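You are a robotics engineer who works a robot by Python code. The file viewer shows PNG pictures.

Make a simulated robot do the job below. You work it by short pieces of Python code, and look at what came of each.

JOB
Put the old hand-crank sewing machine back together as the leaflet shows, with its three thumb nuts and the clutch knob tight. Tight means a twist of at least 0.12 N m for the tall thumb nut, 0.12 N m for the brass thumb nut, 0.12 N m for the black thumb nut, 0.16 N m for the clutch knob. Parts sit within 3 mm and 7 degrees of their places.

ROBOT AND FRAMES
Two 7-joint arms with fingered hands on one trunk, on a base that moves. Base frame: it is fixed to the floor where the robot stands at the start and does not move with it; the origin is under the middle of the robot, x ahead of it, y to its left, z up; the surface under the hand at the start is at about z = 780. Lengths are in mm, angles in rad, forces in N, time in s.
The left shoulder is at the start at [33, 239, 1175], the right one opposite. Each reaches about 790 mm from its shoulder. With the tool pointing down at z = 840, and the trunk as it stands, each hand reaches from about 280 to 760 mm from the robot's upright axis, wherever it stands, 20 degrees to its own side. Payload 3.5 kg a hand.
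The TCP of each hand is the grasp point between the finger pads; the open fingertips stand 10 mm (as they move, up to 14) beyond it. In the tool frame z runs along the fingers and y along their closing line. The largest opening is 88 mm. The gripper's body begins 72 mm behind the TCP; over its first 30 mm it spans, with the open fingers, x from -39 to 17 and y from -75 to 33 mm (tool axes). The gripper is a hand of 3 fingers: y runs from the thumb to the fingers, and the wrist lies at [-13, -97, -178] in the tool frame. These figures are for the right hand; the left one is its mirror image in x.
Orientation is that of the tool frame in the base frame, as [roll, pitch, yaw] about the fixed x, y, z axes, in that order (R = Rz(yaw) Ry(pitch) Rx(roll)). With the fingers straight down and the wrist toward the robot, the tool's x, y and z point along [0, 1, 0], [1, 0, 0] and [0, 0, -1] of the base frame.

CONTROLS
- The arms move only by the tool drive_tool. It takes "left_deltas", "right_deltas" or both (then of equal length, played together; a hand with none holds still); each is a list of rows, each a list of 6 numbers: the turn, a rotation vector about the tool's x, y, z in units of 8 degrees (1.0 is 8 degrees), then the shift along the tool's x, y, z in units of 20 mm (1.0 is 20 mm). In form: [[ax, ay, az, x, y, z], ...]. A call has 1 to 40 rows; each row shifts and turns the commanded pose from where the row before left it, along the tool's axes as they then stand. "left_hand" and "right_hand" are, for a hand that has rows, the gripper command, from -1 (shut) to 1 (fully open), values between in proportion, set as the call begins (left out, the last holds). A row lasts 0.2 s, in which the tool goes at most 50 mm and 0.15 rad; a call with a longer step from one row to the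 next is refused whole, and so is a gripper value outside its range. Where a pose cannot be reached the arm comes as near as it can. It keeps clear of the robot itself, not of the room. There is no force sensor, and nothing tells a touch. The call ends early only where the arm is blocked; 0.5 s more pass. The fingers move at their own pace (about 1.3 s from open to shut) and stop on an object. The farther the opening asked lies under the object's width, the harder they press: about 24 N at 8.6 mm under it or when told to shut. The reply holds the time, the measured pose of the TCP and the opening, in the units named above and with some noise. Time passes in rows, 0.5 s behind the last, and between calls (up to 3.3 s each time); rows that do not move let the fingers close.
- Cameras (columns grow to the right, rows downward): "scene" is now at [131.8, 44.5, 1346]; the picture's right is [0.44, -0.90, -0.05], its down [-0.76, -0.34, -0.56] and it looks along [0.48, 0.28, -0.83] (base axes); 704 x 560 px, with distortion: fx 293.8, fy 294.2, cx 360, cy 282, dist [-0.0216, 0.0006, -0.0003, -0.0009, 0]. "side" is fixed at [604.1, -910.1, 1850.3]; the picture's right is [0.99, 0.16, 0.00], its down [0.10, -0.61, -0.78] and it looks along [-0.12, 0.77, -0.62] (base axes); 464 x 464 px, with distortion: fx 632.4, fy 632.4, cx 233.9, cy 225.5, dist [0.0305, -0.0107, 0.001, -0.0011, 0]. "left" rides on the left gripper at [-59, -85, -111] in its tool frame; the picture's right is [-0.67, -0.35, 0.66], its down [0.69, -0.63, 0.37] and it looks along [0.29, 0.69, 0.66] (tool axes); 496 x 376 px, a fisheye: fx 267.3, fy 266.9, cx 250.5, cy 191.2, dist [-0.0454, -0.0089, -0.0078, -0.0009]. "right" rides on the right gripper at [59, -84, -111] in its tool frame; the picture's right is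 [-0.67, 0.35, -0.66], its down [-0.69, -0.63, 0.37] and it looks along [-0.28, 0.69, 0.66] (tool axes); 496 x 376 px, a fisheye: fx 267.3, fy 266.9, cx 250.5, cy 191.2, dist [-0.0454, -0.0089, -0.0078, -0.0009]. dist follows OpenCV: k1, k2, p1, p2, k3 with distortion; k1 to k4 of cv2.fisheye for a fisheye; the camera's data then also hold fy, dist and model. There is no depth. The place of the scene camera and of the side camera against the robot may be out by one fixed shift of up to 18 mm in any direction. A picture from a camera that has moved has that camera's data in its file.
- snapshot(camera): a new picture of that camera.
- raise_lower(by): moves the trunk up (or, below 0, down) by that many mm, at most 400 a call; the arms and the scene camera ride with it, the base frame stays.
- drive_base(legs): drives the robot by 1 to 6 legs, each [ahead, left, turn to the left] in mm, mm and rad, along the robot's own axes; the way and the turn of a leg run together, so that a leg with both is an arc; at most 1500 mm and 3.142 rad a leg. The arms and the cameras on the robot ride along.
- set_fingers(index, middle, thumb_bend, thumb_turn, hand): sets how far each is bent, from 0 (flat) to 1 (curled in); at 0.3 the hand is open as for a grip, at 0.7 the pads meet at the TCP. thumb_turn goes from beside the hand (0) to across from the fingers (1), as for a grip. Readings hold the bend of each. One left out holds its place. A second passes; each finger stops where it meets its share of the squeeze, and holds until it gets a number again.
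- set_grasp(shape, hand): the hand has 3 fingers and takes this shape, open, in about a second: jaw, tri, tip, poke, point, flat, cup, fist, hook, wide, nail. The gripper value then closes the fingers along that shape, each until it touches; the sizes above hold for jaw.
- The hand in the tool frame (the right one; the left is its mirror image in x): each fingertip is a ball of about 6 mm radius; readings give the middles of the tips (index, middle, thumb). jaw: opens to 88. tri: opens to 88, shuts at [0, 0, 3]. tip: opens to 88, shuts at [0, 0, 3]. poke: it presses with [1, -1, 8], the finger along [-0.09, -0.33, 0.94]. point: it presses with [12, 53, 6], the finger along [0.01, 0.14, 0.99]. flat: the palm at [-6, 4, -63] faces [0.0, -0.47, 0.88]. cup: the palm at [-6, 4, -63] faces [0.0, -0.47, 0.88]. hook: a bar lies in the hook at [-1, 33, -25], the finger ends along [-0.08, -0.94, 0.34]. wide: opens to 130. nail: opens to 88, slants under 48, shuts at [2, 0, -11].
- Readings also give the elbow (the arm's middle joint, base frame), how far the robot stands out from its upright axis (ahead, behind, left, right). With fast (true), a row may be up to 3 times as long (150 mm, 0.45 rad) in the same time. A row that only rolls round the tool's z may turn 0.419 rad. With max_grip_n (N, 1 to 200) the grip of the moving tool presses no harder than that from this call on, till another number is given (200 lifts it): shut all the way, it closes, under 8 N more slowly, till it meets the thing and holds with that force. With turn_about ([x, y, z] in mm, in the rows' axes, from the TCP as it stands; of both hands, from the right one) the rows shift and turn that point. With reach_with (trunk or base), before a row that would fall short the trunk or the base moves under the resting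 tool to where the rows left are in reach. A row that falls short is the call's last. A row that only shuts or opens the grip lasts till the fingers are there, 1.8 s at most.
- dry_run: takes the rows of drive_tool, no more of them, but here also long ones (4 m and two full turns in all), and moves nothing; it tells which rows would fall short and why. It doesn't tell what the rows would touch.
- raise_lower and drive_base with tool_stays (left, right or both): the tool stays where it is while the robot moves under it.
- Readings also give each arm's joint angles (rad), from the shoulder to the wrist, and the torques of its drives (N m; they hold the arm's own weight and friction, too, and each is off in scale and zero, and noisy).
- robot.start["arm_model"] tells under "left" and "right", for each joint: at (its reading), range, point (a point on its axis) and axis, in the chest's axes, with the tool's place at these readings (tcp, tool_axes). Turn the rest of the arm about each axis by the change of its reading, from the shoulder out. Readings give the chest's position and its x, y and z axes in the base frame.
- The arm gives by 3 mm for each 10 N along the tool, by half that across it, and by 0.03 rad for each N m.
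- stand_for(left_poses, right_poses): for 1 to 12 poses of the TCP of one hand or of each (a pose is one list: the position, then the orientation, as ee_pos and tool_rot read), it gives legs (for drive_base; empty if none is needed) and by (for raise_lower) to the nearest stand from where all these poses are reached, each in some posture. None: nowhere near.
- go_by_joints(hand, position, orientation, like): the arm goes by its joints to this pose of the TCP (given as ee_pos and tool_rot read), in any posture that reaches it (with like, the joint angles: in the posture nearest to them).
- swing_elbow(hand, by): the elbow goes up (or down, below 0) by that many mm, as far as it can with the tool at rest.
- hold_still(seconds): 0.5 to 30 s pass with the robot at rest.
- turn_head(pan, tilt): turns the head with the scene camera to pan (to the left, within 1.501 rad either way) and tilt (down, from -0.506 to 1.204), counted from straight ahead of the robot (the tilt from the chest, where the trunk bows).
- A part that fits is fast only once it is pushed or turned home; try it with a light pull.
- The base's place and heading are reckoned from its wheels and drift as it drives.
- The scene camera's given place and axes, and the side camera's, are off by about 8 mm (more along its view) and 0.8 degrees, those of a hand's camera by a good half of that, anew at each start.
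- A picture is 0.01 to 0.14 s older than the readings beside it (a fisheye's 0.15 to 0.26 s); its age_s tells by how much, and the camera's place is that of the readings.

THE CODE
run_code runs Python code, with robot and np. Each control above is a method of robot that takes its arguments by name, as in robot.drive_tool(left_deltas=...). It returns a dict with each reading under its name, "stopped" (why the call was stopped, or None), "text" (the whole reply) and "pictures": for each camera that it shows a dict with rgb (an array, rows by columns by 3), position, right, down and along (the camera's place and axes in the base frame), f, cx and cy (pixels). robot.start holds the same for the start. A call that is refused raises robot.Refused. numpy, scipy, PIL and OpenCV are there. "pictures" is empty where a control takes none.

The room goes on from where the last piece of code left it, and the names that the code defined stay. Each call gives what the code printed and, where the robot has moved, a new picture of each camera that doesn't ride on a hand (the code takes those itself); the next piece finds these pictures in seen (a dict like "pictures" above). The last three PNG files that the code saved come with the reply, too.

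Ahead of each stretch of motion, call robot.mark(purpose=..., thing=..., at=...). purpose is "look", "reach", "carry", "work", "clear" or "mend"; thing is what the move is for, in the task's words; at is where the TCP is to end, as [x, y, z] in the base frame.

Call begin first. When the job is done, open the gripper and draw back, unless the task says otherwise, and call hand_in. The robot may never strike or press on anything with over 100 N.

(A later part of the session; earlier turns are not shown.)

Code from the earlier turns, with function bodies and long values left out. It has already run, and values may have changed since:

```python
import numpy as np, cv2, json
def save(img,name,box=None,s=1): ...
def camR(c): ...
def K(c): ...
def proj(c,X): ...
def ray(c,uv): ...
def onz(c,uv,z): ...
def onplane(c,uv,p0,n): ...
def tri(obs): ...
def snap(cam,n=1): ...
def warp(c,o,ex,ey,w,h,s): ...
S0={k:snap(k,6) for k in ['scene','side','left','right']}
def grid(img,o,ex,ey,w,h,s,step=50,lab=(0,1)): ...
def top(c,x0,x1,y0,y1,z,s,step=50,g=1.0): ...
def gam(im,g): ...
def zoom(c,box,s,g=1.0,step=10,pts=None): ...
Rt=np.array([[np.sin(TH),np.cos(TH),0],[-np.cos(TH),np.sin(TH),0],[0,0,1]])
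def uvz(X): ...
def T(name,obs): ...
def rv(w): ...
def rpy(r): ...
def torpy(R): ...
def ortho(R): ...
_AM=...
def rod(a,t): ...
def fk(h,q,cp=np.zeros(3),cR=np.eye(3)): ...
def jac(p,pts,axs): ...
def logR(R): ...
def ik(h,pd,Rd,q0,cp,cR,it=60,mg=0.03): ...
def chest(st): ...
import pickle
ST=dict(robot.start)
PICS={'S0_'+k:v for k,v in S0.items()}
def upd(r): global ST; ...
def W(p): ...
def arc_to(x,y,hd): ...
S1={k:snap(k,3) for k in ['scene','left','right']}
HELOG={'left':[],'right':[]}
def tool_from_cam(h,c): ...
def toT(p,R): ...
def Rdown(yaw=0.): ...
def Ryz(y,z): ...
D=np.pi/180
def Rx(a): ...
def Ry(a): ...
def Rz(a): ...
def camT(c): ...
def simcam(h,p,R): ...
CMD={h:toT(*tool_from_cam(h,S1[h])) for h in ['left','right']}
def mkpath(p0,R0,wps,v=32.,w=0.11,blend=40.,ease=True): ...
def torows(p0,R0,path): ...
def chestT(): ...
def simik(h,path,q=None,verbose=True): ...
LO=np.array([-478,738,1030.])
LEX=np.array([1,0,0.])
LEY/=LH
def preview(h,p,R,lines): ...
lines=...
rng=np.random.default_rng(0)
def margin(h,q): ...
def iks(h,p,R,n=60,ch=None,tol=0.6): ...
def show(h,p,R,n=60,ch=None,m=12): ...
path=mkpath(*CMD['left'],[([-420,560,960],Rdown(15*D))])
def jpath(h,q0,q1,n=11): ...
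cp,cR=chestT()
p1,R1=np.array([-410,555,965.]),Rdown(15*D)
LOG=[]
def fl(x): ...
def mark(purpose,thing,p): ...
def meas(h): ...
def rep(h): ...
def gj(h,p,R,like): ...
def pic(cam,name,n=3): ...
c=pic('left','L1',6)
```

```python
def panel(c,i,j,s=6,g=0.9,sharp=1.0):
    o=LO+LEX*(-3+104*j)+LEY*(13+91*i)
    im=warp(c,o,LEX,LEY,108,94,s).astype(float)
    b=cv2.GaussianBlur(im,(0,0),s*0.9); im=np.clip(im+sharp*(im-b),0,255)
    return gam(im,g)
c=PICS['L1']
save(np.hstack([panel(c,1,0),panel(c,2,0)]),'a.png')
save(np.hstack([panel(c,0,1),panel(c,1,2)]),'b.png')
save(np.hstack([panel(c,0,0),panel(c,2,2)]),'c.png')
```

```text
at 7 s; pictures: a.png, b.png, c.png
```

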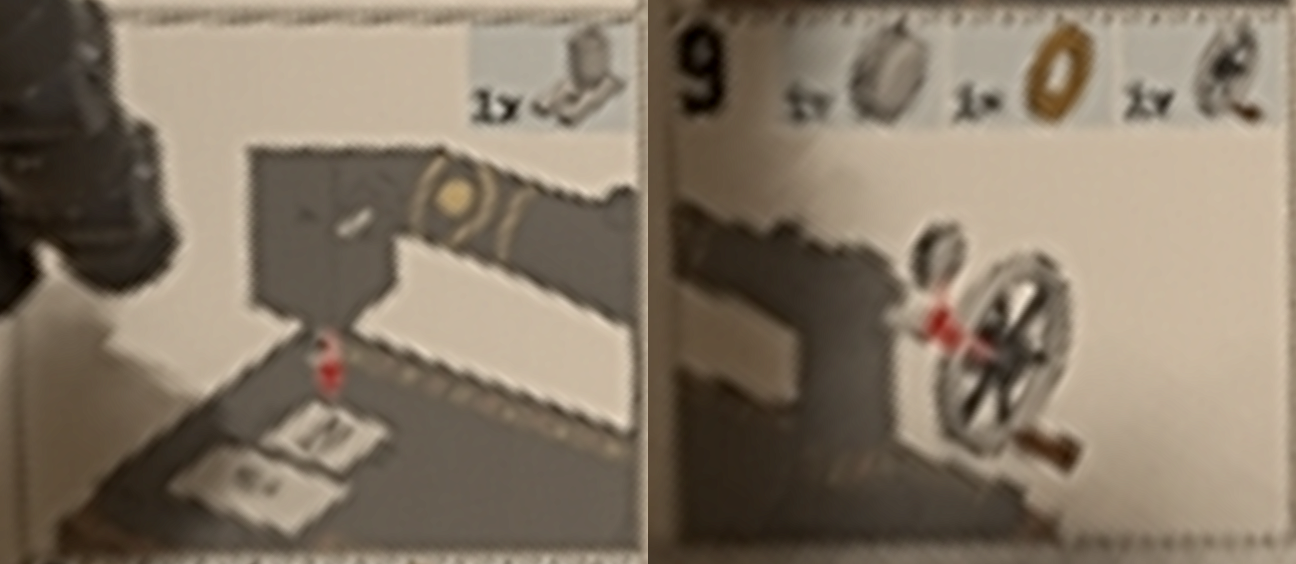

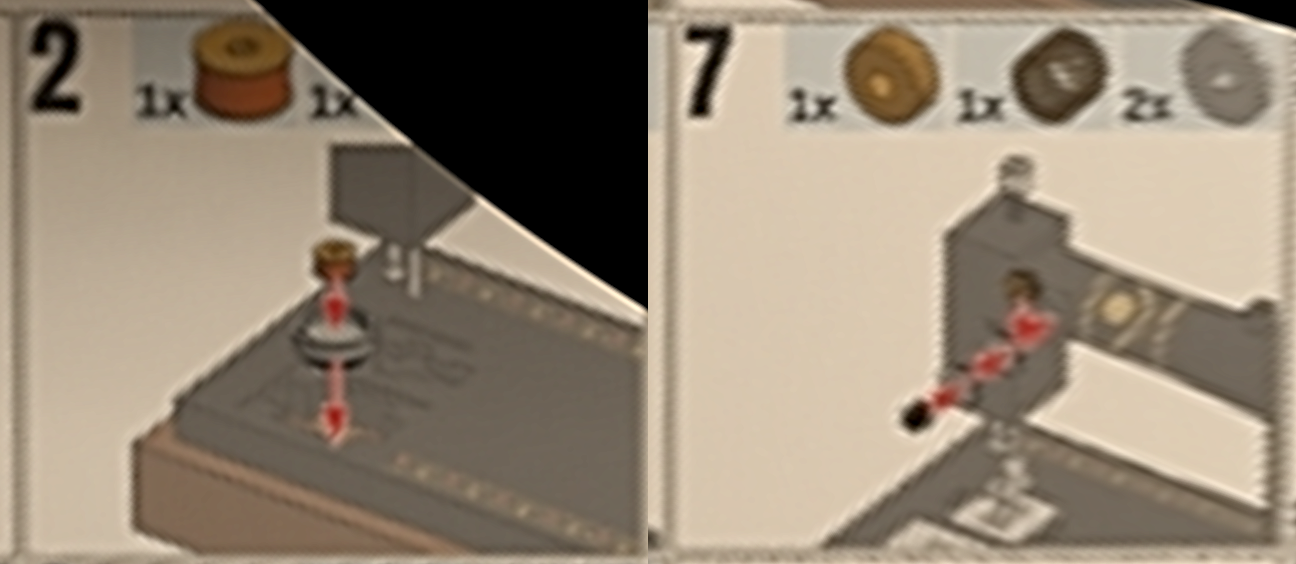

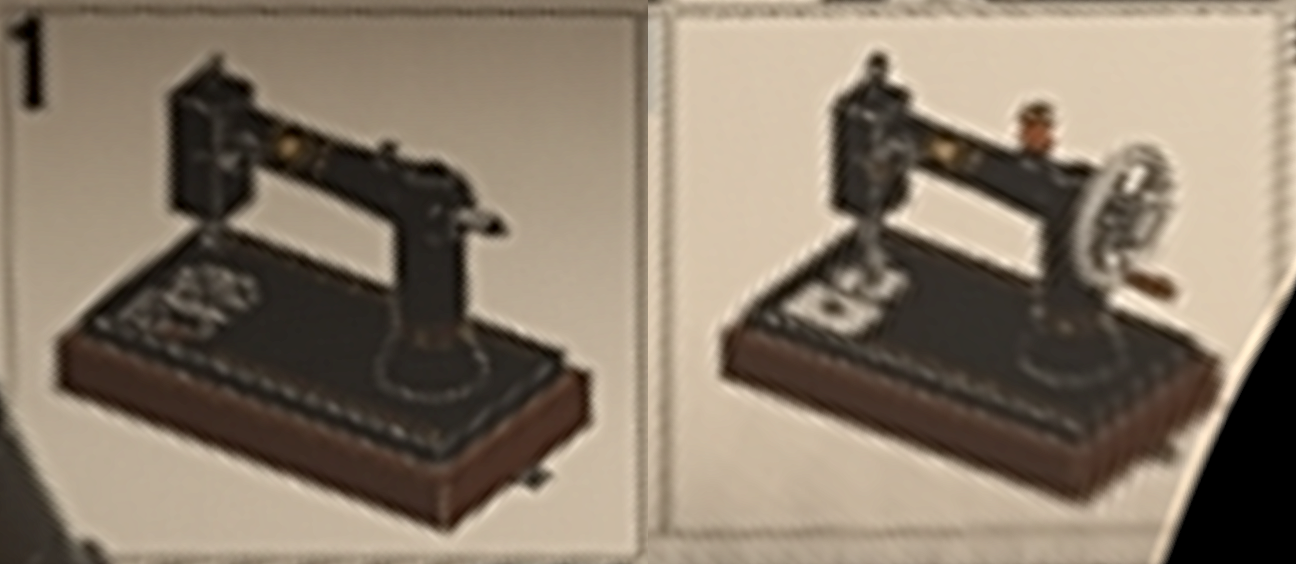

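```python
def leafdist(P): 
    n=np.cross(LEY,LEX); n*=np.sign(-n[1]); return (np.atleast_2d(P)-LO)@n
def tips(h,p,R): return np.array(p)+np.array(ST[h+'_fingertips'])@R.T
ims=[]
cands=[([-280,610,1005],Rz(20*D)@Rx(12*D)@Rdown()),([-270,600,1000],Rz(10*D)@Rx(12*D)@Rdown()),([-250,610,1000],Rz(15*D)@Rx(15*D)@Rdown()),([-280,620,1020],Rz(12*D)@Rx(10*D)@Rdown())]
for p,R in cands:
    ims.append(preview('left',p,R,lines)); simik('left',mkpath(*CMD['left'],[(p,R)])); print(leafdist(tips('left',p,R)),leafdist(simcam('left',p,R)['position']))
save(np.vstack([np.hstack(ims[:2]),np.hstack(ims[2:])]),'a.png')
```

```text
ik ok all q [ 1.23  1.41 -1.17  1.79  1.13 -1.23  1.64] elbow [-396.6   240.02 1200.42] wrist [-246.99  481.79 1158.87] min elbow u -422.0
[ 60.79  63.35 129.14] [211.18]
ik ok all q [ 1.18  1.46 -1.15  1.83  1.12 -1.05  1.44] elbow [-404.99  224.83 1202.09] wrist [-259.74  468.01 1153.87] min elbow u -422.0
[ 65.64  66.11 136.96] [229.63]
ik ok all q [ 1.2   1.39 -1.16  1.85  1.02 -1.21  1.66] elbow [-394.89  243.58 1191.83] wrist [-226.24  471.81 1146.77] min elbow u -422.0
[ 59.21  60.75 125.78] [215.97]
ik ok all q [ 1.26  1.42 -1.16  1.71  1.25 -1.1   1.35] elbow [-396.53  239.27 1206.91] wrist [-266.24  493.77 1178.36] min elbow u -421.0
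[ 58.05  58.93 131.25] [219.89]
at 7 s; pictures: a.png
```

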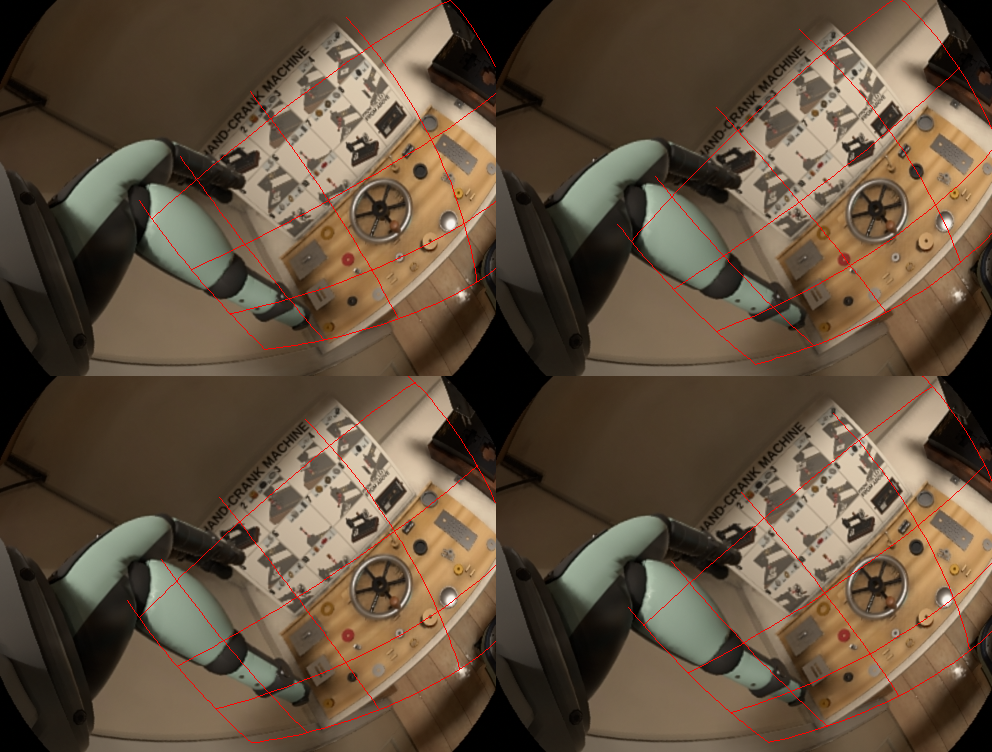

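```python
def drive(h,path,grip=None,quiet=False,**kw):
    r=None
    for i in range(0,len(path),40):
        seg=path[i:i+40]; rows=torows(*CMD[h],seg)
        a={h+'_deltas':rows}
        if grip is not None and i==0: a[h+'_hand']=float(grip)
        r=upd(robot.drive_tool(**a,**kw)); CMD[h]=seg[-1]
        LOG.append((h,CMD[h],{k:v for k,v in r.items() if k not in('pictures','text')}))
        if r.get('pictures'): 
            for k,v in r['pictures'].items(): LAST[k]=v
        if r['stopped']: break
    if not quiet: rep(h)
    return r
LAST={}
def go(h,wps,grip=None,v=32.,w=0.11,ease=True,quiet=False,**kw):
    return drive(h,mkpath(*CMD[h],wps,v=v,w=w,ease=ease),grip,quiet,**kw)
p2,R2=np.array([-255,622,1008.]),Rz(13*D)@Rx(12*D)@Rdown()
print(leafdist(tips('left',p2,R2)))
mark('look','leaflet',p2)
r=go('left',[(p2,R2)]); print(r['text'],r['pictures'].keys())
c=pic('left','L2',6); print(c['tool'][0],logR(c['tool'][1]@R2.T)/D)
save(gam(warp(c,LO-LEX*20-LEY*20,LEX,LEY,460,330,3),0.8),'a.png')
save(np.hstack([panel(c,0,2),panel(c,0,3)]),'b.png')
save(np.hstack([panel(c,1,3),panel(c,2,3)]),'c.png')
```

```text
[ 51.25  52.35 121.93]
left t 9.1 pos [-252.45  621.46 1008.8 ] err [ 2.55 -0.54  0.8 ] rot err deg [-0.24 -0.17  0.13] w 87.7 q [1.25, 1.374, -1.161, 1.775, 1.15, -1.176, 1.518] elb [-392.  249. 1200.] chest z 1175.2
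clock: 9.1
left_ee_pos: [493.6, 454.2, 1008.8]
left_tool_rot: [2.937, 0.002, 2.158]
left_width: 87.7
left_shape: jaw
left_bend: [0.3, 0.3, 0.3, 0.97]
left_fingertips: [[-5.3, 48.4, 1.6], [8.8, 49.8, 2.5], [-0.2, -49.8, 0.8]]
left_joint angles: [1.25, 1.374, -1.161, 1.775, 1.15, -1.176, 1.518]
left_joint torques: [11.27, 7.4, 6.96, -0.08, -0.22, 0.08, 0.01]
left_elbow: [96.0, 454.4, 1200.1]
right_ee_pos: [468.9, 116.8, 1194.5]
right_tool_rot: [-3.137, 0.003, 1.928]
right_width: 87.8
right_shape: jaw
right_bend: [0.3, 0.3, 0.3, 0.97]
right_fingertips: [[4.8, 49.0, 2.1], [-9.0, 49.9, 2.8], [0.2, -49.6, 0.4]]
right_joint angles: [2.279, 0.665, -1.482, 1.689, -2.101, 1.719, -2.14]
right_joint torques: [10.19, 3.82, 5.47, -3.29, -0.3, -0.06, -0.06]
right_elbow: [425.4, -215.7, 1382.6]
left joints allow a turn about the tool's z of: [2.269, -1.222]
trunk travel left (down, up): [-250.0, 205.0]
robot x, y, heading: [56.1, -87.4, 0.354]
stands out: [660.0, 244.0, 560.0, 311.0]
chest position: [59.7, -81.1, 1175.2]
chest axes: [[0.9308, 0.3473, -0.1136], [-0.3498, 0.9368, -0.0014], [0.106, 0.0411, 0.9935]]
head pan, tilt: [0.201, 0.874] dict_keys([])
[-252.67  622.31 1008.92] [-0.32 -0.26  0.2 ]
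at 9 s; pictures: scene, side, a.png, b.png, c.png
```

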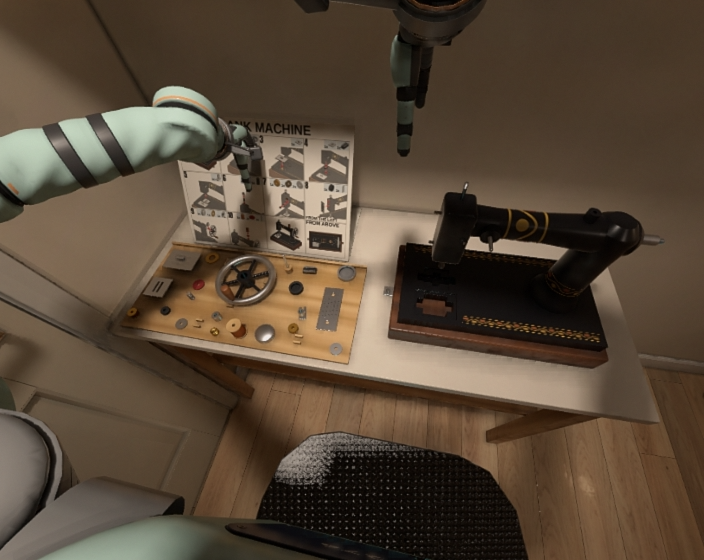

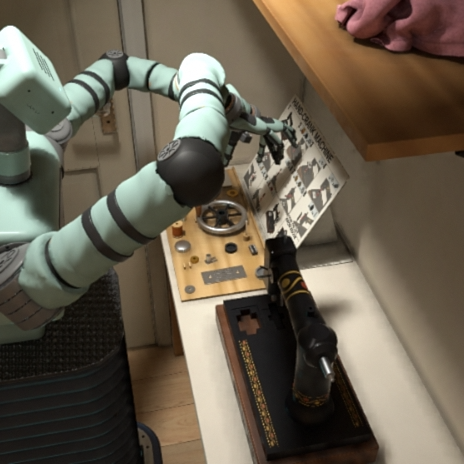

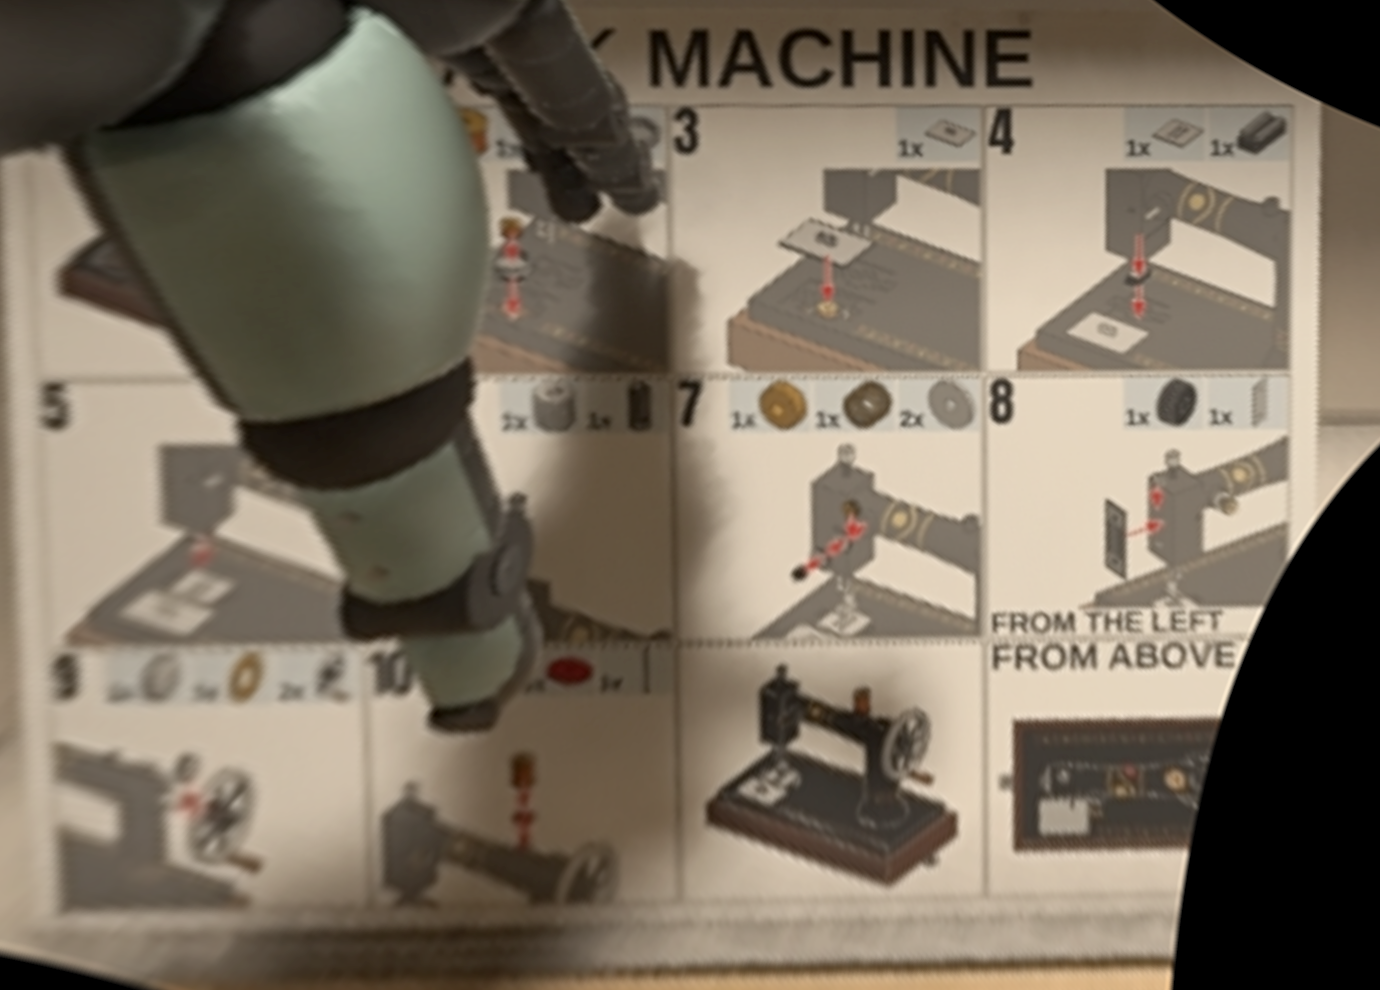

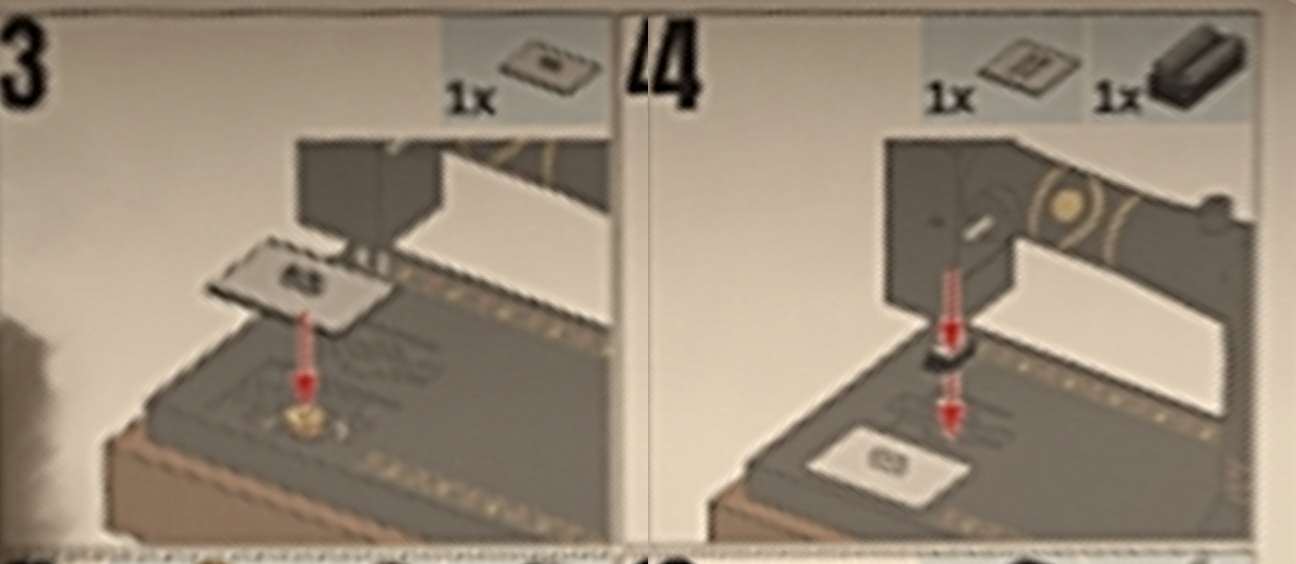

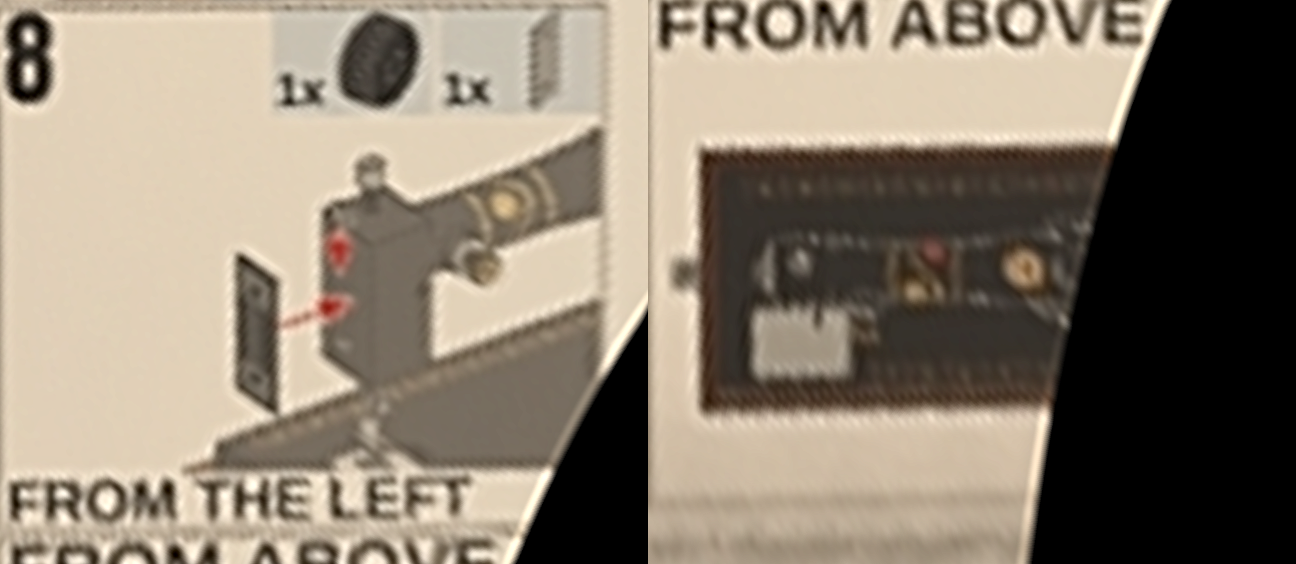

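```python
def boxl(a,b):
    a=np.array(a,float);b=np.array(b,float);L=[]
    for i in range(3):
        j,k=(i+1)%3,(i+2)%3
        for s in (a,b):
            for t in (a,b):
                p=a.copy();q=a.copy();q[i]=b[i];p[j]=q[j]=s[j];p[k]=q[k]=t[k];L.append((p,q))
    return L
tray=boxl([-505,332,785],[0,565,785])+boxl([-65,525,785],[-25,565,795])+boxl([-150,480,785],[-115,515,795])+boxl([-160,380,785],[-100,430,795])
mach=boxl([125,497,935],[190,565,1050])+boxl([120,440,845],[185,490,845])+boxl([125,505,845],[185,555,845])+boxl([85,420,845],[465,640,845])
ims=[]
for p,R in [([-170,480,890],Rdown(0)),([-140,500,870],Rdown(-10*D))]:
    ims.append(preview('left',p,R,tray)); simik('left',mkpath(*CMD['left'],[(p,R)]))
for p,R in [([270,440,900],Rz(10*D)@Rx(15*D)@Rdown()),([260,420,900],Rz(20*D)@Rx(10*D)@Rdown())]:
    ims.append(preview('right',p,R,mach)); simik('right',mkpath(*CMD['right'],[([200,380,1120],R),(p,R)])); print(simcam('right',p,R)['position'],tips('right',p,R))
save(np.vstack([np.hstack(ims[:2]),np.hstack(ims[2:])]),'a.png')
```

```text
ik ok all q [ 1.03  1.39 -1.26  2.18  0.98 -1.19  1.68] elbow [-403.96  227.42 1164.82] wrist [-182.78  383.12 1067.9 ] min elbow u -404.0
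ik ok all q [ 1.04  1.28 -1.28  2.07  0.96 -1.06  1.47] elbow [-389.14  248.85 1144.48] wrist [-169.39  406.77 1047.89] min elbow u -396.0
ik ok [5, 6, 7, 8, 9, 10, 11, 12, 13, 14, 15] q [ 0.61  1.46 -0.71  2.48 -2.83  1.26 -2.2 ] elbow [ 620.98  184.32 1194.62] wrist [ 377.99  314.09 1112.72] min elbow u 356.0
[231.16 321.1  985.35] [[256.96 486.31 910.65]
 [270.37 489.74 910.21]
 [278.1  392.89 886.78]]
ik ok [6, 7, 8, 9, 10, 11, 12, 13, 14, 15] q [ 0.54  1.27 -0.7   2.39 -2.83  1.22 -2.49] elbow [ 611.5   205.66 1151.  ] wrist [ 362.27  328.86 1078.18] min elbow u 357.0
[239.71 303.54 994.64] [[238.86 464.05 906.44]
 [251.48 469.71 905.91]
 [276.49 374.1  890.99]]
at 9 s; pictures: a.png
```

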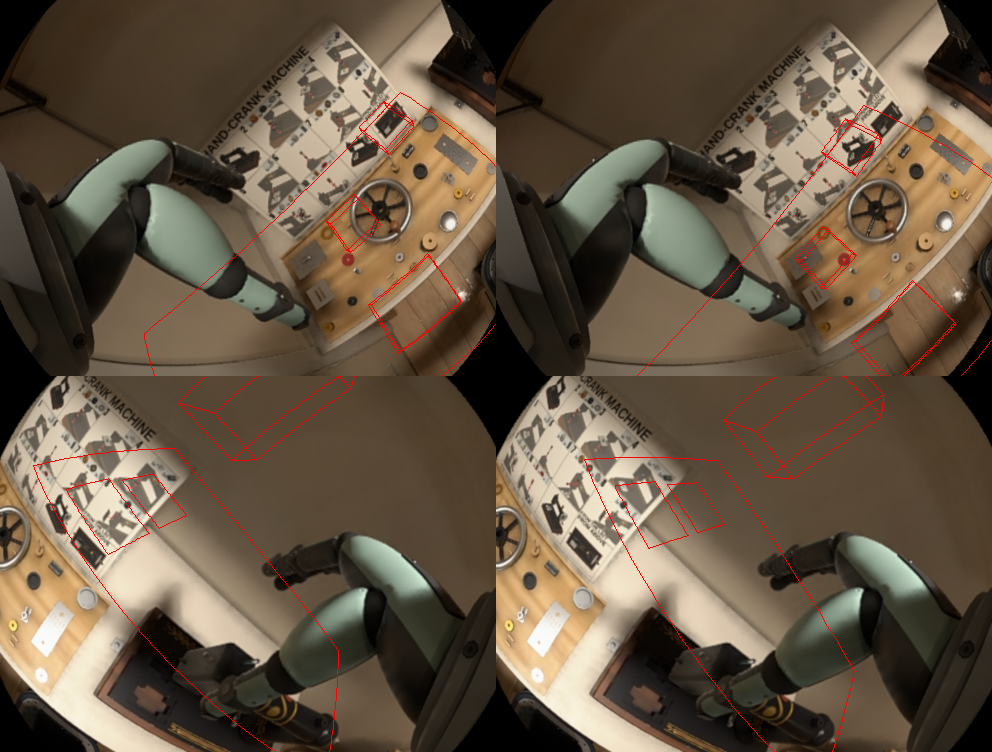

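```python
cp,cR=chestT()
for h in ['left','right']:
    q=np.array(ST[h+'_joint angles']); p,R,pts,axs=fk(h,q,cp,cR)
    A=np.zeros((3,3));b=np.zeros(3)
    for i in range(3):
        M=np.eye(3)-np.outer(axs[i],axs[i]);A+=M;b+=M@pts[i]
    sh=np.linalg.solve(A,b); print(h,'shoulder',sh,[np.linalg.norm(np.cross(sh-pts[i],axs[i])).round(1) for i in range(3)])
    for q4 in (0.04,0.3,0.6,1,1.5,2,2.3,2.5):
        q[3]=q4; print(q4,np.linalg.norm(fk(h,q,cp,cR)[2][5]-sh).round(),end='; ')
    print()
pR,RR=np.array([250,420,905.]),Rz(30*D)@Rx(10*D)@Rdown()
show('right',pR,RR,80)
save(preview('right',pR,RR,mach),'a.png',None,2); print(simcam('right',pR,RR)['position'],tips('right',pR,RR))
show('left',[-150,360,795],Rdown(0),40,m=4)
show('left',[150,465,840],Rdown(-90*D),40,m=4)
show('left',[150,530,850],Rx(50*D)@Rdown(-90*D),40,m=4)
show('left',[198,470,1020],Rx(90*D)@Rdown(-90*D),40,m=4)
show('right',[198,470,1020],Rx(90*D)@Rdown(90*D),40,m=4)
```

```text
left shoulder [-134.23   78.31 1185.18] [np.float64(12.3), np.float64(8.0), np.float64(5.4)]
0.04 594.0; 0.3 596.0; 0.6 585.0; 1 550.0; 1.5 477.0; 2 373.0; 2.3 300.0; 2.5 247.0; 
right shoulder [ 329.91   75.32 1195.72] [np.float64(10.3), np.float64(9.8), np.float64(1.8)]
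0.04 598.0; 0.3 599.0; 0.6 588.0; 1 552.0; 1.5 477.0; 2 373.0; 2.3 299.0; 2.5 246.0; 
right [250. 420. 905.]
   [ 0.18  0.36 -0.18  2.38  1.02 -1.8   0.6 ] mg 0.13 elb [438. 118. 890.]
   [ 0.51  1.07 -0.71  2.4   0.87 -1.28  1.14] mg 0.11 elb [ 581.  191. 1036.]
   [ 1.63  1.25 -2.03  2.42  0.36 -0.94  1.99] mg 0.10 elb [ 554.  289. 1233.]
   [ 1.02  1.29 -1.31  2.42  0.65 -1.06  1.53] mg 0.09 elb [ 590.  243. 1142.]
   [ 1.97  1.06 -2.44  2.4   2.78  0.94 -1.2 ] mg 0.09 elb [ 497.  320. 1293.]
   [ 0.16 -0.34  0.15  2.38  0.91 -2.14  0.09] mg 0.06 elb [241. 105. 888.]
[250.24 301.79 999.64] [[221.53 459.71 911.44]
 [232.98 467.48 910.91]
 [274.22 377.66 895.99]]
left [-150, 360, 795]
   [-0.22 -0.08  0.07  2.33  0.55 -1.64  0.33] mg 0.18 elb [-118.   -5.  879.]
   [-0.11  0.72 -0.36  2.34  0.6  -1.51  1.16] mg 0.18 elb [-333.   34.  940.]
   [ 0.49  1.27 -1.15  2.37  0.51 -1.37  1.91] mg 0.15 elb [-412.  165. 1076.]
   [ 1.12  1.29 -1.89  2.37  0.4  -1.33  2.33] mg 0.15 elb [-391.  246. 1146.]
left [150, 465, 840]
   [ 1.03  0.43 -1.02  1.51  1.64 -1.22 -0.18] mg 0.84 elb [-195.  334. 1020.]
   [ 1.6   0.53 -1.81  1.51  2.11 -0.48 -0.46] mg 0.75 elb [-174.  386. 1168.]
   [ 1.07  0.46 -1.07  1.51 -2.12  1.17  2.32] mg 0.68 elb [-198.  339. 1030.]
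   [ 1.51  0.54 -1.7   1.52 -1.45  0.58  2.48] mg 0.52 elb [-185.  383. 1148.]
left [150, 530, 850]
   [ 0.98  0.51 -1.23  1.73  0.4  -0.85  0.09] mg 0.78 elb [-220.  319. 1008.]
   [ 1.41  0.54 -1.75  1.73  0.18 -0.8   0.82] mg 0.78 elb [-195.  375. 1116.]
   [ 0.37 -0.13 -0.4   1.7   0.56 -1.14 -1.08] mg 0.27 elb [-83. 163. 890.]
   [ 1.86  0.3  -2.31  1.72  0.   -0.9   1.69] mg 0.26 elb [ -94.  385. 1220.]
left [198, 470, 1020]
   [ 0.69  0.24 -1.03  2.06 -0.23 -1.09 -0.28] mg 0.46 elb [-164.  252.  929.]
   [ 0.47  0.07 -0.87  2.05  2.45  0.92  1.98] mg 0.41 elb [-129.  190.  894.]
   [ 1.11  0.41 -1.37  2.07  2.22  1.4   2.67] mg 0.34 elb [-182.  341. 1027.]
   [ 0.18 -0.22 -0.7   2.03 -0.02 -0.75 -1.33] mg 0.19 elb [-56. 104. 884.]
right [198, 470, 1020]
   [-0.04 -0.29 -0.06  2.38  1.06 -1.2  -2.03] mg 0.11 elb [252.  51. 883.]
   [ 0.29  0.77 -0.61  2.41  0.01 -0.66 -0.54] mg 0.11 elb [530. 149. 951.]
   [ 1.69  1.01 -2.21  2.42 -0.34 -1.58  1.19] mg 0.09 elb [ 501.  335. 1228.]
   [ 0.77  1.11 -1.17  2.43 -0.4  -0.94  0.34] mg 0.09 elb [ 574.  234. 1068.]
at 9 s; pictures: a.png
```

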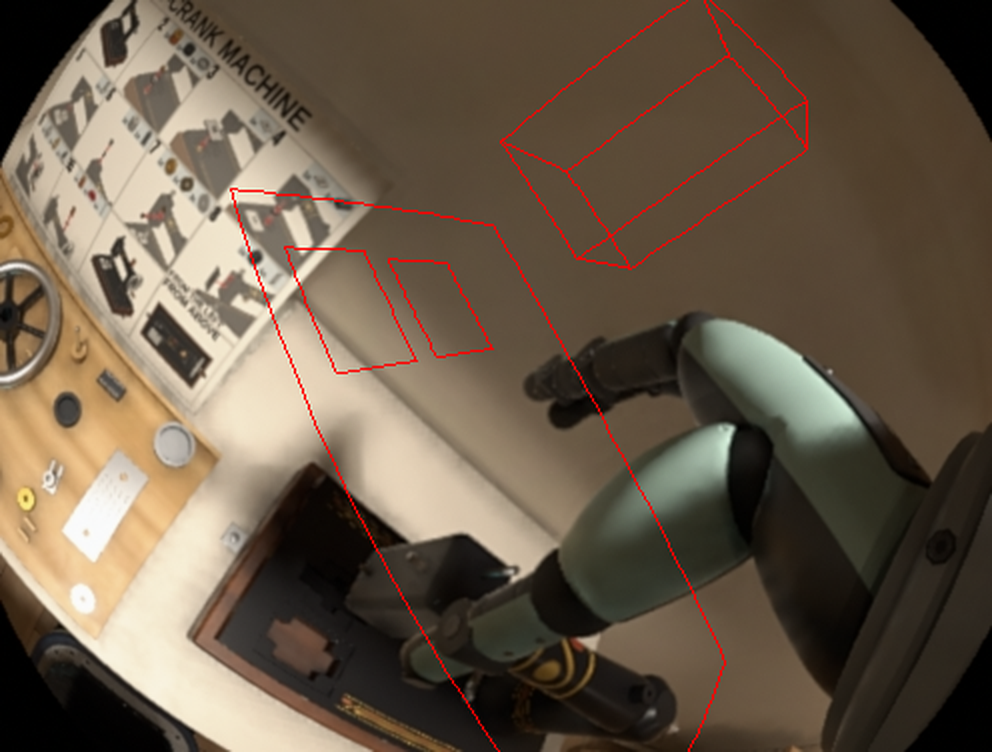

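```python
pR,RR=np.array([248,455,910.]),Rz(20*D)@Rx(28*D)@Rdown()
show('right',pR,RR,80)
save(preview('right',pR,RR,mach),'a.png',None,2); print(simcam('right',pR,RR)['position'],tips('right',pR,RR))
for seed in ([1.6,1.25,-2.0,2.4,0.3,-0.9,2.0],[1.97,1.06,-2.44,2.4,2.78,0.94,-1.2],[1.6,1.25,-2.0,2.4,-2.8,0.9,-1.1]):
  pv=np.array([300,420,1150.])
  q1,ok,_=ik('right',pv,RR,seed,cp,cR); print(q1,ok); jpath('right',ST['right_joint angles'],q1)
```

```text
right [248. 455. 910.]
   [ 0.24  0.82 -0.56  2.36  0.36 -1.14  1.1 ] mg 0.15 elb [544. 134. 959.]
   [ 1.74  1.03 -2.33  2.37  0.06 -1.45  2.73] mg 0.14 elb [ 503.  332. 1239.]
   [ 0.53  1.09 -0.92  2.38  2.73  1.15 -2.2 ] mg 0.13 elb [ 583.  191. 1038.]
   [ 1.22  1.22 -1.72  2.39  0.07 -1.28  2.21] mg 0.12 elb [ 570.  274. 1156.]
   [-0.01 -0.3   0.06  2.35  0.69 -1.43 -0.16] mg 0.10 elb [252.  58. 882.]
   [ 1.9   0.87 -2.53  2.37  2.34  1.55 -1.07] mg 0.03 elb [ 455.  352. 1268.]
[235.99 315.78 968.34] [[228.35 494.94 931.15]
 [240.94 500.72 930.95]
 [262.73 413.95 886.36]]
[ 2.85  1.78 -2.54  2.48  1.14 -0.73  1.41] False
0.0 tcp [  56.  479. 1198.] z [-0. -0. -1.] elb [ 350.  325. 1382.] wr [  69.  382. 1376.]
0.1 tcp [  59.  458. 1191.] z [-0.29 -0.14 -0.95] elb [ 380.  309. 1397.] wr [ 104.  387. 1376.]
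0.2 tcp [  60.  438. 1197.] z [-0.59 -0.21 -0.78] elb [ 409.  290. 1408.] wr [ 142.  390. 1376.]
0.3 tcp [  61.  427. 1215.] z [-0.85 -0.13 -0.5 ] elb [ 438.  269. 1414.] wr [ 181.  390. 1374.]
0.4 tcp [  69.  430. 1241.] z [-0.97  0.11 -0.21] elb [ 467.  247. 1416.] wr [ 220.  386. 1370.]
0.5 tcp [  91.  446. 1267.] z [-0.89  0.45  0.01] elb [ 495.  224. 1412.] wr [ 257.  379. 1363.]
0.6 tcp [ 130.  468. 1283.] z [-0.64  0.77  0.04] elb [ 521.  202. 1404.] wr [ 293.  368. 1352.]
0.7 tcp [ 180.  486. 1280.] z [-0.33  0.93 -0.13] elb [ 545.  179. 1391.] wr [ 324.  355. 1338.]
0.8 tcp [ 233.  492. 1256.] z [-0.11  0.9  -0.43] elb [ 567.  159. 1373.] wr [ 349.  339. 1321.]
0.9 tcp [ 278.  480. 1213.] z [-0.06  0.68 -0.73] elb [ 586.  140. 1351.] wr [ 369.  321. 1302.]
1.0 tcp [ 307.  448. 1161.] z [-0.18  0.39 -0.91] elb [ 603.  123. 1325.] wr [ 382.  302. 1281.]
[ 2.47  1.63 -2.54  2.48  2.83  0.68 -1.22] False
0.0 tcp [  56.  479. 1198.] z [-0. -0. -1.] elb [ 350.  325. 1382.] wr [  69.  382. 1376.]
0.1 tcp [  80.  410. 1160.] z [-0.12 -0.41 -0.9 ] elb [ 378.  317. 1388.] wr [ 103.  394. 1361.]
0.2 tcp [  88.  342. 1160.] z [-0.33 -0.7  -0.63] elb [ 406.  306. 1391.] wr [ 139.  403. 1346.]
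0.3 tcp [  80.  296. 1192.] z [-0.59 -0.77 -0.25] elb [ 433.  294. 1392.] wr [ 177.  409. 1330.]
0.4 tcp [  69.  289. 1243.] z [-0.81 -0.57  0.14] elb [ 459.  280. 1391.] wr [ 215.  410. 1313.]
0.5 tcp [  68.  324. 1293.] z [-0.9  -0.15  0.41] elb [ 485.  264. 1387.] wr [ 253.  407. 1295.]
0.6 tcp [  91.  388. 1320.] z [-0.81  0.35  0.47] elb [ 510.  247. 1381.] wr [ 289.  398. 1276.]
0.7 tcp [ 140.  457. 1310.] z [-0.59  0.76  0.28] elb [ 533.  229. 1372.] wr [ 321.  384. 1255.]
0.8 tcp [ 203.  504. 1261.] z [-0.35  0.93 -0.1 ] elb [ 554.  209. 1361.] wr [ 349.  366. 1234.]
0.9 tcp [ 261.  512. 1186.] z [-0.22  0.83 -0.52] elb [ 573.  189. 1347.] wr [ 371.  344. 1214.]
1.0 tcp [ 295.  478. 1108.] z [-0.28  0.52 -0.81] elb [ 589.  168. 1331.] wr [ 387.  319. 1194.]
[ 2.85  1.78 -2.54  2.48 -2.38  0.73 -2.11] False
0.0 tcp [  56.  479. 1198.] z [-0. -0. -1.] elb [ 350.  325. 1382.] wr [  69.  382. 1376.]
0.1 tcp [  96.  503. 1210.] z [ 0.04  0.11 -0.99] elb [ 380.  309. 1397.] wr [ 104.  387. 1376.]
0.2 tcp [ 138.  521. 1221.] z [ 0.07  0.2  -0.98] elb [ 409.  290. 1408.] wr [ 142.  390. 1376.]
0.3 tcp [ 179.  531. 1229.] z [ 0.1   0.27 -0.96] elb [ 438.  269. 1414.] wr [ 181.  390. 1374.]
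0.4 tcp [ 219.  535. 1232.] z [ 0.11  0.32 -0.94] elb [ 467.  247. 1416.] wr [ 220.  386. 1370.]
0.5 tcp [ 253.  532. 1229.] z [ 0.11  0.36 -0.93] elb [ 495.  224. 1412.] wr [ 257.  379. 1363.]
0.6 tcp [ 282.  523. 1222.] z [ 0.09  0.38 -0.92] elb [ 521.  202. 1404.] wr [ 293.  368. 1352.]
0.7 tcp [ 303.  510. 1210.] z [ 0.06  0.39 -0.92] elb [ 545.  179. 1391.] wr [ 324.  355. 1338.]
0.8 tcp [ 315.  493. 1194.] z [ 0.    0.4  -0.92] elb [ 567.  159. 1374.] wr [ 349.  339. 1321.]
0.9 tcp [ 316.  472. 1177.] z [-0.08  0.39 -0.92] elb [ 586.  140. 1351.] wr [ 369.  321. 1302.]
1.0 tcp [ 307.  448. 1161.] z [-0.18  0.39 -0.91] elb [ 603.  123. 1325.] wr [ 382.  302. 1281.]
at 9 s; pictures: a.png
```

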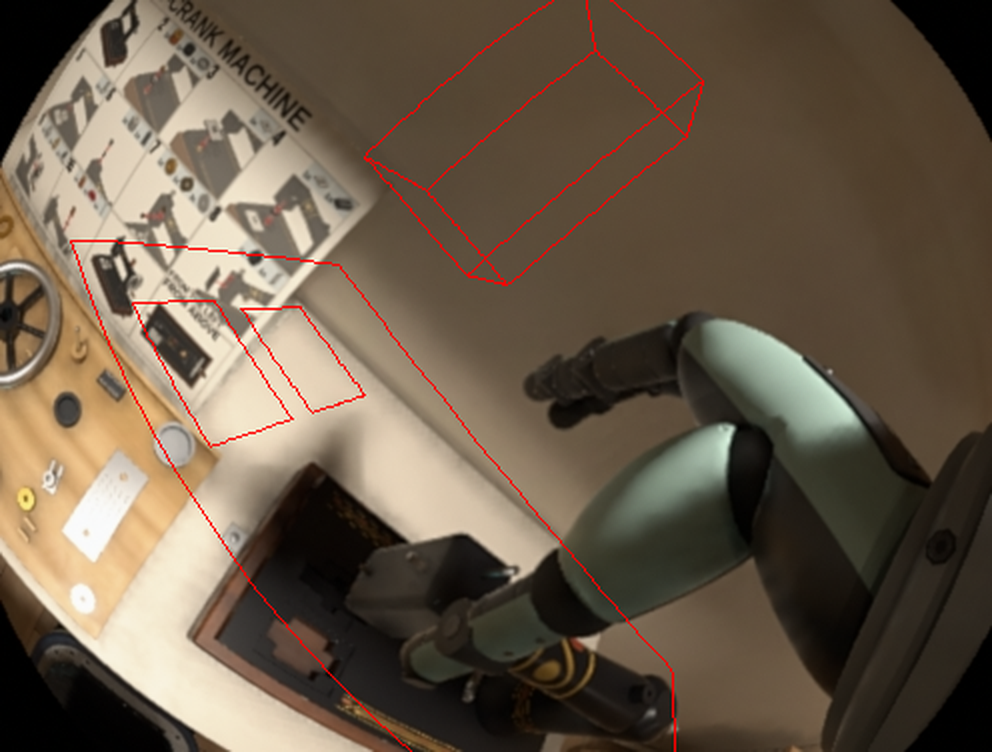

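```python
print('bracket',onplane(camT(S0['right']),[(466.5,131),(496,115),(496,153)],[0,778,0],[0,1,0]))
print('bracket L',onplane(camT(S1['left']),[(45,101),(10,80),(5,80),(35,5)],[0,778,0],[0,1,0]))
pR,RR=np.array([275,432,915.]),Rz(42*D)@Rx(22*D)@Rdown()
show('right',pR,RR,60)
save(preview('right',pR,RR,mach),'a.png',None,2); print(simcam('right',pR,RR)['position'],tips('right',pR,RR))
pv,Rv=np.array([270,420,1140.]),Rz(70*D)@Rx(22*D)@Rdown()
for seed in ([1.6,1.25,-2.0,2.2,0.3,-0.9,1.0],):
  q1,ok,_=ik('right',pv,Rv,seed,cp,cR); print(q1,ok); jpath('right',ST['right_joint angles'],q1)
  o=simik('right',mkpath(pv,Rv,[([275,420,960],Rz(55*D)@Rx(22*D)@Rdown()),(pR,RR)]),q1); print([x[0][3].round(2) for x in o])
```

```text
bracket [[ 558.74  778.   1398.57]
 [ 561.8   778.   1507.42]
 [ 714.65  778.   1488.74]]
bracket L [[-549.49  778.   1394.13]
 [-547.68  778.   1514.26]
 [-553.52  778.   1531.5 ]
 [-386.35  778.   1562.84]]
right [275. 432. 915.]
   [ 0.08  0.33  0.05  2.3   1.3  -1.54  0.07] mg 0.21 elb [438.  89. 887.]
   [ 0.08  0.52 -0.04  2.3  -2.64  1.35  2.51] mg 0.21 elb [486.  90. 908.]
   [ 0.29  1.19 -0.53  2.32  0.89 -0.69  0.59] mg 0.20 elb [ 609.  140. 1054.]
   [ 1.32  1.48 -1.8   2.34 -0.21 -0.5   1.91] mg 0.17 elb [ 603.  224. 1208.]
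   [ 1.83  1.31 -2.43  2.32 -0.56 -0.7   2.51] mg 0.14 elb [ 559.  271. 1269.]
   [ 0.24 -0.31  0.45  2.31  1.37 -2.2  -0.12] mg 0.09 elb [255. 125. 887.]
   [ 1.19  1.49 -1.64  2.34  2.8   0.48 -1.63] mg 0.06 elb [ 608.  215. 1195.]
   [ 1.9   1.26 -2.52  2.32  2.16  0.75 -0.92] mg 0.05 elb [ 547.  281. 1279.]
   [ 0.54  1.37 -0.85  2.33 -2.83  0.53 -2.46] mg 0.03 elb [ 620.  168. 1113.]
[311.48 303.46 986.26] [[240.51 463.14 931.41]
 [250.03 473.18 931.1 ]
 [305.52 397.8  896.05]]
[ 2.59  1.66 -2.44  2.19 -0.4   0.59  1.85] True
0.0 tcp [  56.  479. 1198.] z [-0. -0. -1.] elb [ 350.  325. 1382.] wr [  69.  382. 1376.]
0.1 tcp [  77.  483. 1192.] z [-0.25 -0.05 -0.97] elb [ 378.  314. 1391.] wr [ 103.  396. 1373.]
0.2 tcp [ 101.  488. 1188.] z [-0.49 -0.   -0.87] elb [ 405.  301. 1397.] wr [ 140.  408. 1370.]
0.3 tcp [ 128.  493. 1185.] z [-0.66  0.14 -0.74] elb [ 433.  287. 1400.] wr [ 179.  417. 1366.]
0.4 tcp [ 157.  496. 1181.] z [-0.72  0.34 -0.61] elb [ 459.  271. 1400.] wr [ 218.  422. 1360.]
0.5 tcp [ 189.  495. 1174.] z [-0.65  0.54 -0.53] elb [ 485.  253. 1398.] wr [ 258.  424. 1351.]
0.6 tcp [ 219.  487. 1165.] z [-0.49  0.69 -0.54] elb [ 509.  235. 1392.] wr [ 297.  421. 1340.]
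0.7 tcp [ 244.  474. 1154.] z [-0.3   0.71 -0.63] elb [ 532.  215. 1383.] wr [ 334.  415. 1327.]
0.8 tcp [ 261.  456. 1144.] z [-0.18  0.6  -0.78] elb [ 553.  195. 1371.] wr [ 367.  406. 1310.]
0.9 tcp [ 269.  436. 1139.] z [-0.19  0.38 -0.9 ] elb [ 573.  176. 1356.] wr [ 397.  393. 1291.]
1.0 tcp [ 270.  420. 1140.] z [-0.35  0.13 -0.93] elb [ 589.  156. 1338.] wr [ 421.  378. 1269.]
ik ok all q [ 1.22  1.49 -1.68  2.34 -0.13 -0.49  1.8 ] elbow [ 606.8   217.57 1198.23] wrist [ 389.19  324.25 1043.77] min elbow u 590.0
[np.float64(2.21), np.float64(2.24), np.float64(2.28), np.float64(2.31), np.float64(2.34), np.float64(2.34), np.float64(2.35), np.float64(2.35), np.float64(2.34), np.float64(2.34)]
at 9 s; pictures: a.png
```

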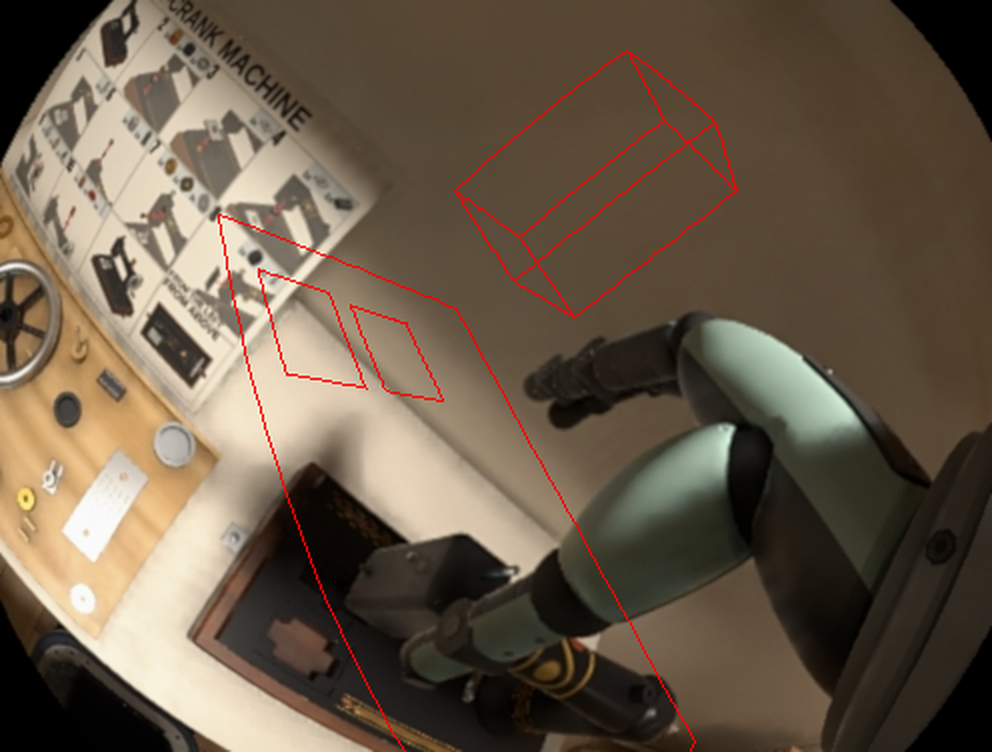

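```python
sols=iks('right',pv,Rv,60)
for q,pts in sols: print(q,pts[3].round())
q1,ok,pts=ik('right',pv,Rv,[1.7,1.6,-1.5,2.19,-0.6,0.3,1.2],cp,cR); print(q1,ok,pts[3]); jpath('right',ST['right_joint angles'],q1)
o=simik('right',mkpath(pv,Rv,[([275,420,960],Rz(55*D)@Rx(22*D)@Rdown()),(pR,RR)]),q1)
for x in o: print(x[0])
```

```text
[-0.42  2.22  0.59  2.09 -0.19  0.64  1.72] [ 574.  146. 1342.]
[ 0.75  0.71  0.2   2.17 -2.19  2.03  2.31] [ 511.  270. 1018.]
[ 0.98  1.62 -0.56  2.19 -1.11  0.87  2.4 ] [ 621.  176. 1224.]
[ 1.04  1.64 -0.65  2.19  2.52 -0.84 -0.33] [ 620.  174. 1233.]
[ 0.83  0.44  0.35  2.18  2.5  -2.54  0.87] [440. 298. 993.]
[-0.28  2.3   0.41  2.1  -2.79 -0.64 -1.28] [ 559.  144. 1363.]
[ 2.65  1.63 -2.53  2.19 -0.33  0.58  1.78] [ 585.  155. 1346.]
[ 2.66  0.06  2.53  2.19 -0.68 -2.3  -1.68] [ 201.  261. 1411.]
[-1.12  2.11  1.38  2.06 -0.66  0.7   2.06] [ 598.  153. 1294.]
[ 2.21  1.73 -2.    2.21  2.83 -0.63 -0.77] [ 602.  159. 1309.]
[ 2.52 -0.11  2.36  2.2   0.46  2.83 -0.62] [ 167.  282. 1362.]
[ 0.85  0.38  0.38  2.18 -2.83  2.69  1.84] [424. 303. 991.]
[ 2.12  1.74 -1.89  2.21 -0.67  0.64  2.08] True [ 603.96  159.41 1304.19]
0.0 tcp [  56.  479. 1198.] z [-0. -0. -1.] elb [ 350.  325. 1382.] wr [  69.  382. 1376.]
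0.1 tcp [  73.  484. 1192.] z [-0.3  -0.05 -0.95] elb [ 383.  321. 1381.] wr [ 106.  398. 1373.]
0.2 tcp [  92.  490. 1189.] z [-0.56 -0.   -0.83] elb [ 415.  314. 1378.] wr [ 145.  411. 1368.]
0.3 tcp [ 116.  496. 1186.] z [-0.73  0.14 -0.67] elb [ 446.  303. 1373.] wr [ 183.  420. 1361.]
0.4 tcp [ 144.  501. 1181.] z [-0.77  0.35 -0.53] elb [ 475.  290. 1367.] wr [ 222.  425. 1352.]
0.5 tcp [ 175.  500. 1173.] z [-0.69  0.56 -0.46] elb [ 503.  274. 1359.] wr [ 260.  427. 1342.]
0.6 tcp [ 205.  493. 1162.] z [-0.51  0.7  -0.49] elb [ 529.  256. 1350.] wr [ 297.  424. 1329.]
0.7 tcp [ 232.  479. 1150.] z [-0.33  0.72 -0.61] elb [ 552.  235. 1340.] wr [ 332.  418. 1316.]
0.8 tcp [ 252.  460. 1140.] z [-0.2   0.6  -0.77] elb [ 572.  212. 1329.] wr [ 364.  408. 1301.]
0.9 tcp [ 264.  438. 1136.] z [-0.21  0.38 -0.9 ] elb [ 590.  186. 1317.] wr [ 394.  395. 1285.]
1.0 tcp [ 270.  420. 1140.] z [-0.35  0.13 -0.93] elb [ 604.  159. 1304.] wr [ 421.  378. 1269.]
ik ok all q [ 1.62  1.42 -2.15  2.33 -0.43 -0.58  2.24] elbow [ 584.58  247.27 1239.95] wrist [ 389.23  324.2  1043.7 ] min elbow u 585.0
[ 2.11  1.74 -1.91  2.23 -0.67  0.61  2.09]
[ 2.07  1.74 -1.94  2.26 -0.68  0.52  2.1 ]
[ 2.01  1.72 -1.98  2.3  -0.69  0.38  2.13]
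[ 1.95  1.7  -2.03  2.33 -0.69  0.24  2.14]
[ 1.86  1.66 -2.05  2.34 -0.67  0.1   2.14]
[ 1.75  1.62 -2.04  2.34 -0.66 -0.03  2.15]
[ 1.69  1.56 -2.08  2.34 -0.63 -0.2   2.18]
[ 1.66  1.49 -2.14  2.34 -0.54 -0.39  2.21]
[ 1.63  1.44 -2.15  2.34 -0.46 -0.53  2.23]
[ 1.62  1.42 -2.15  2.33 -0.43 -0.58  2.24]
at 9 s; pictures: none, as the robot has not moved
```

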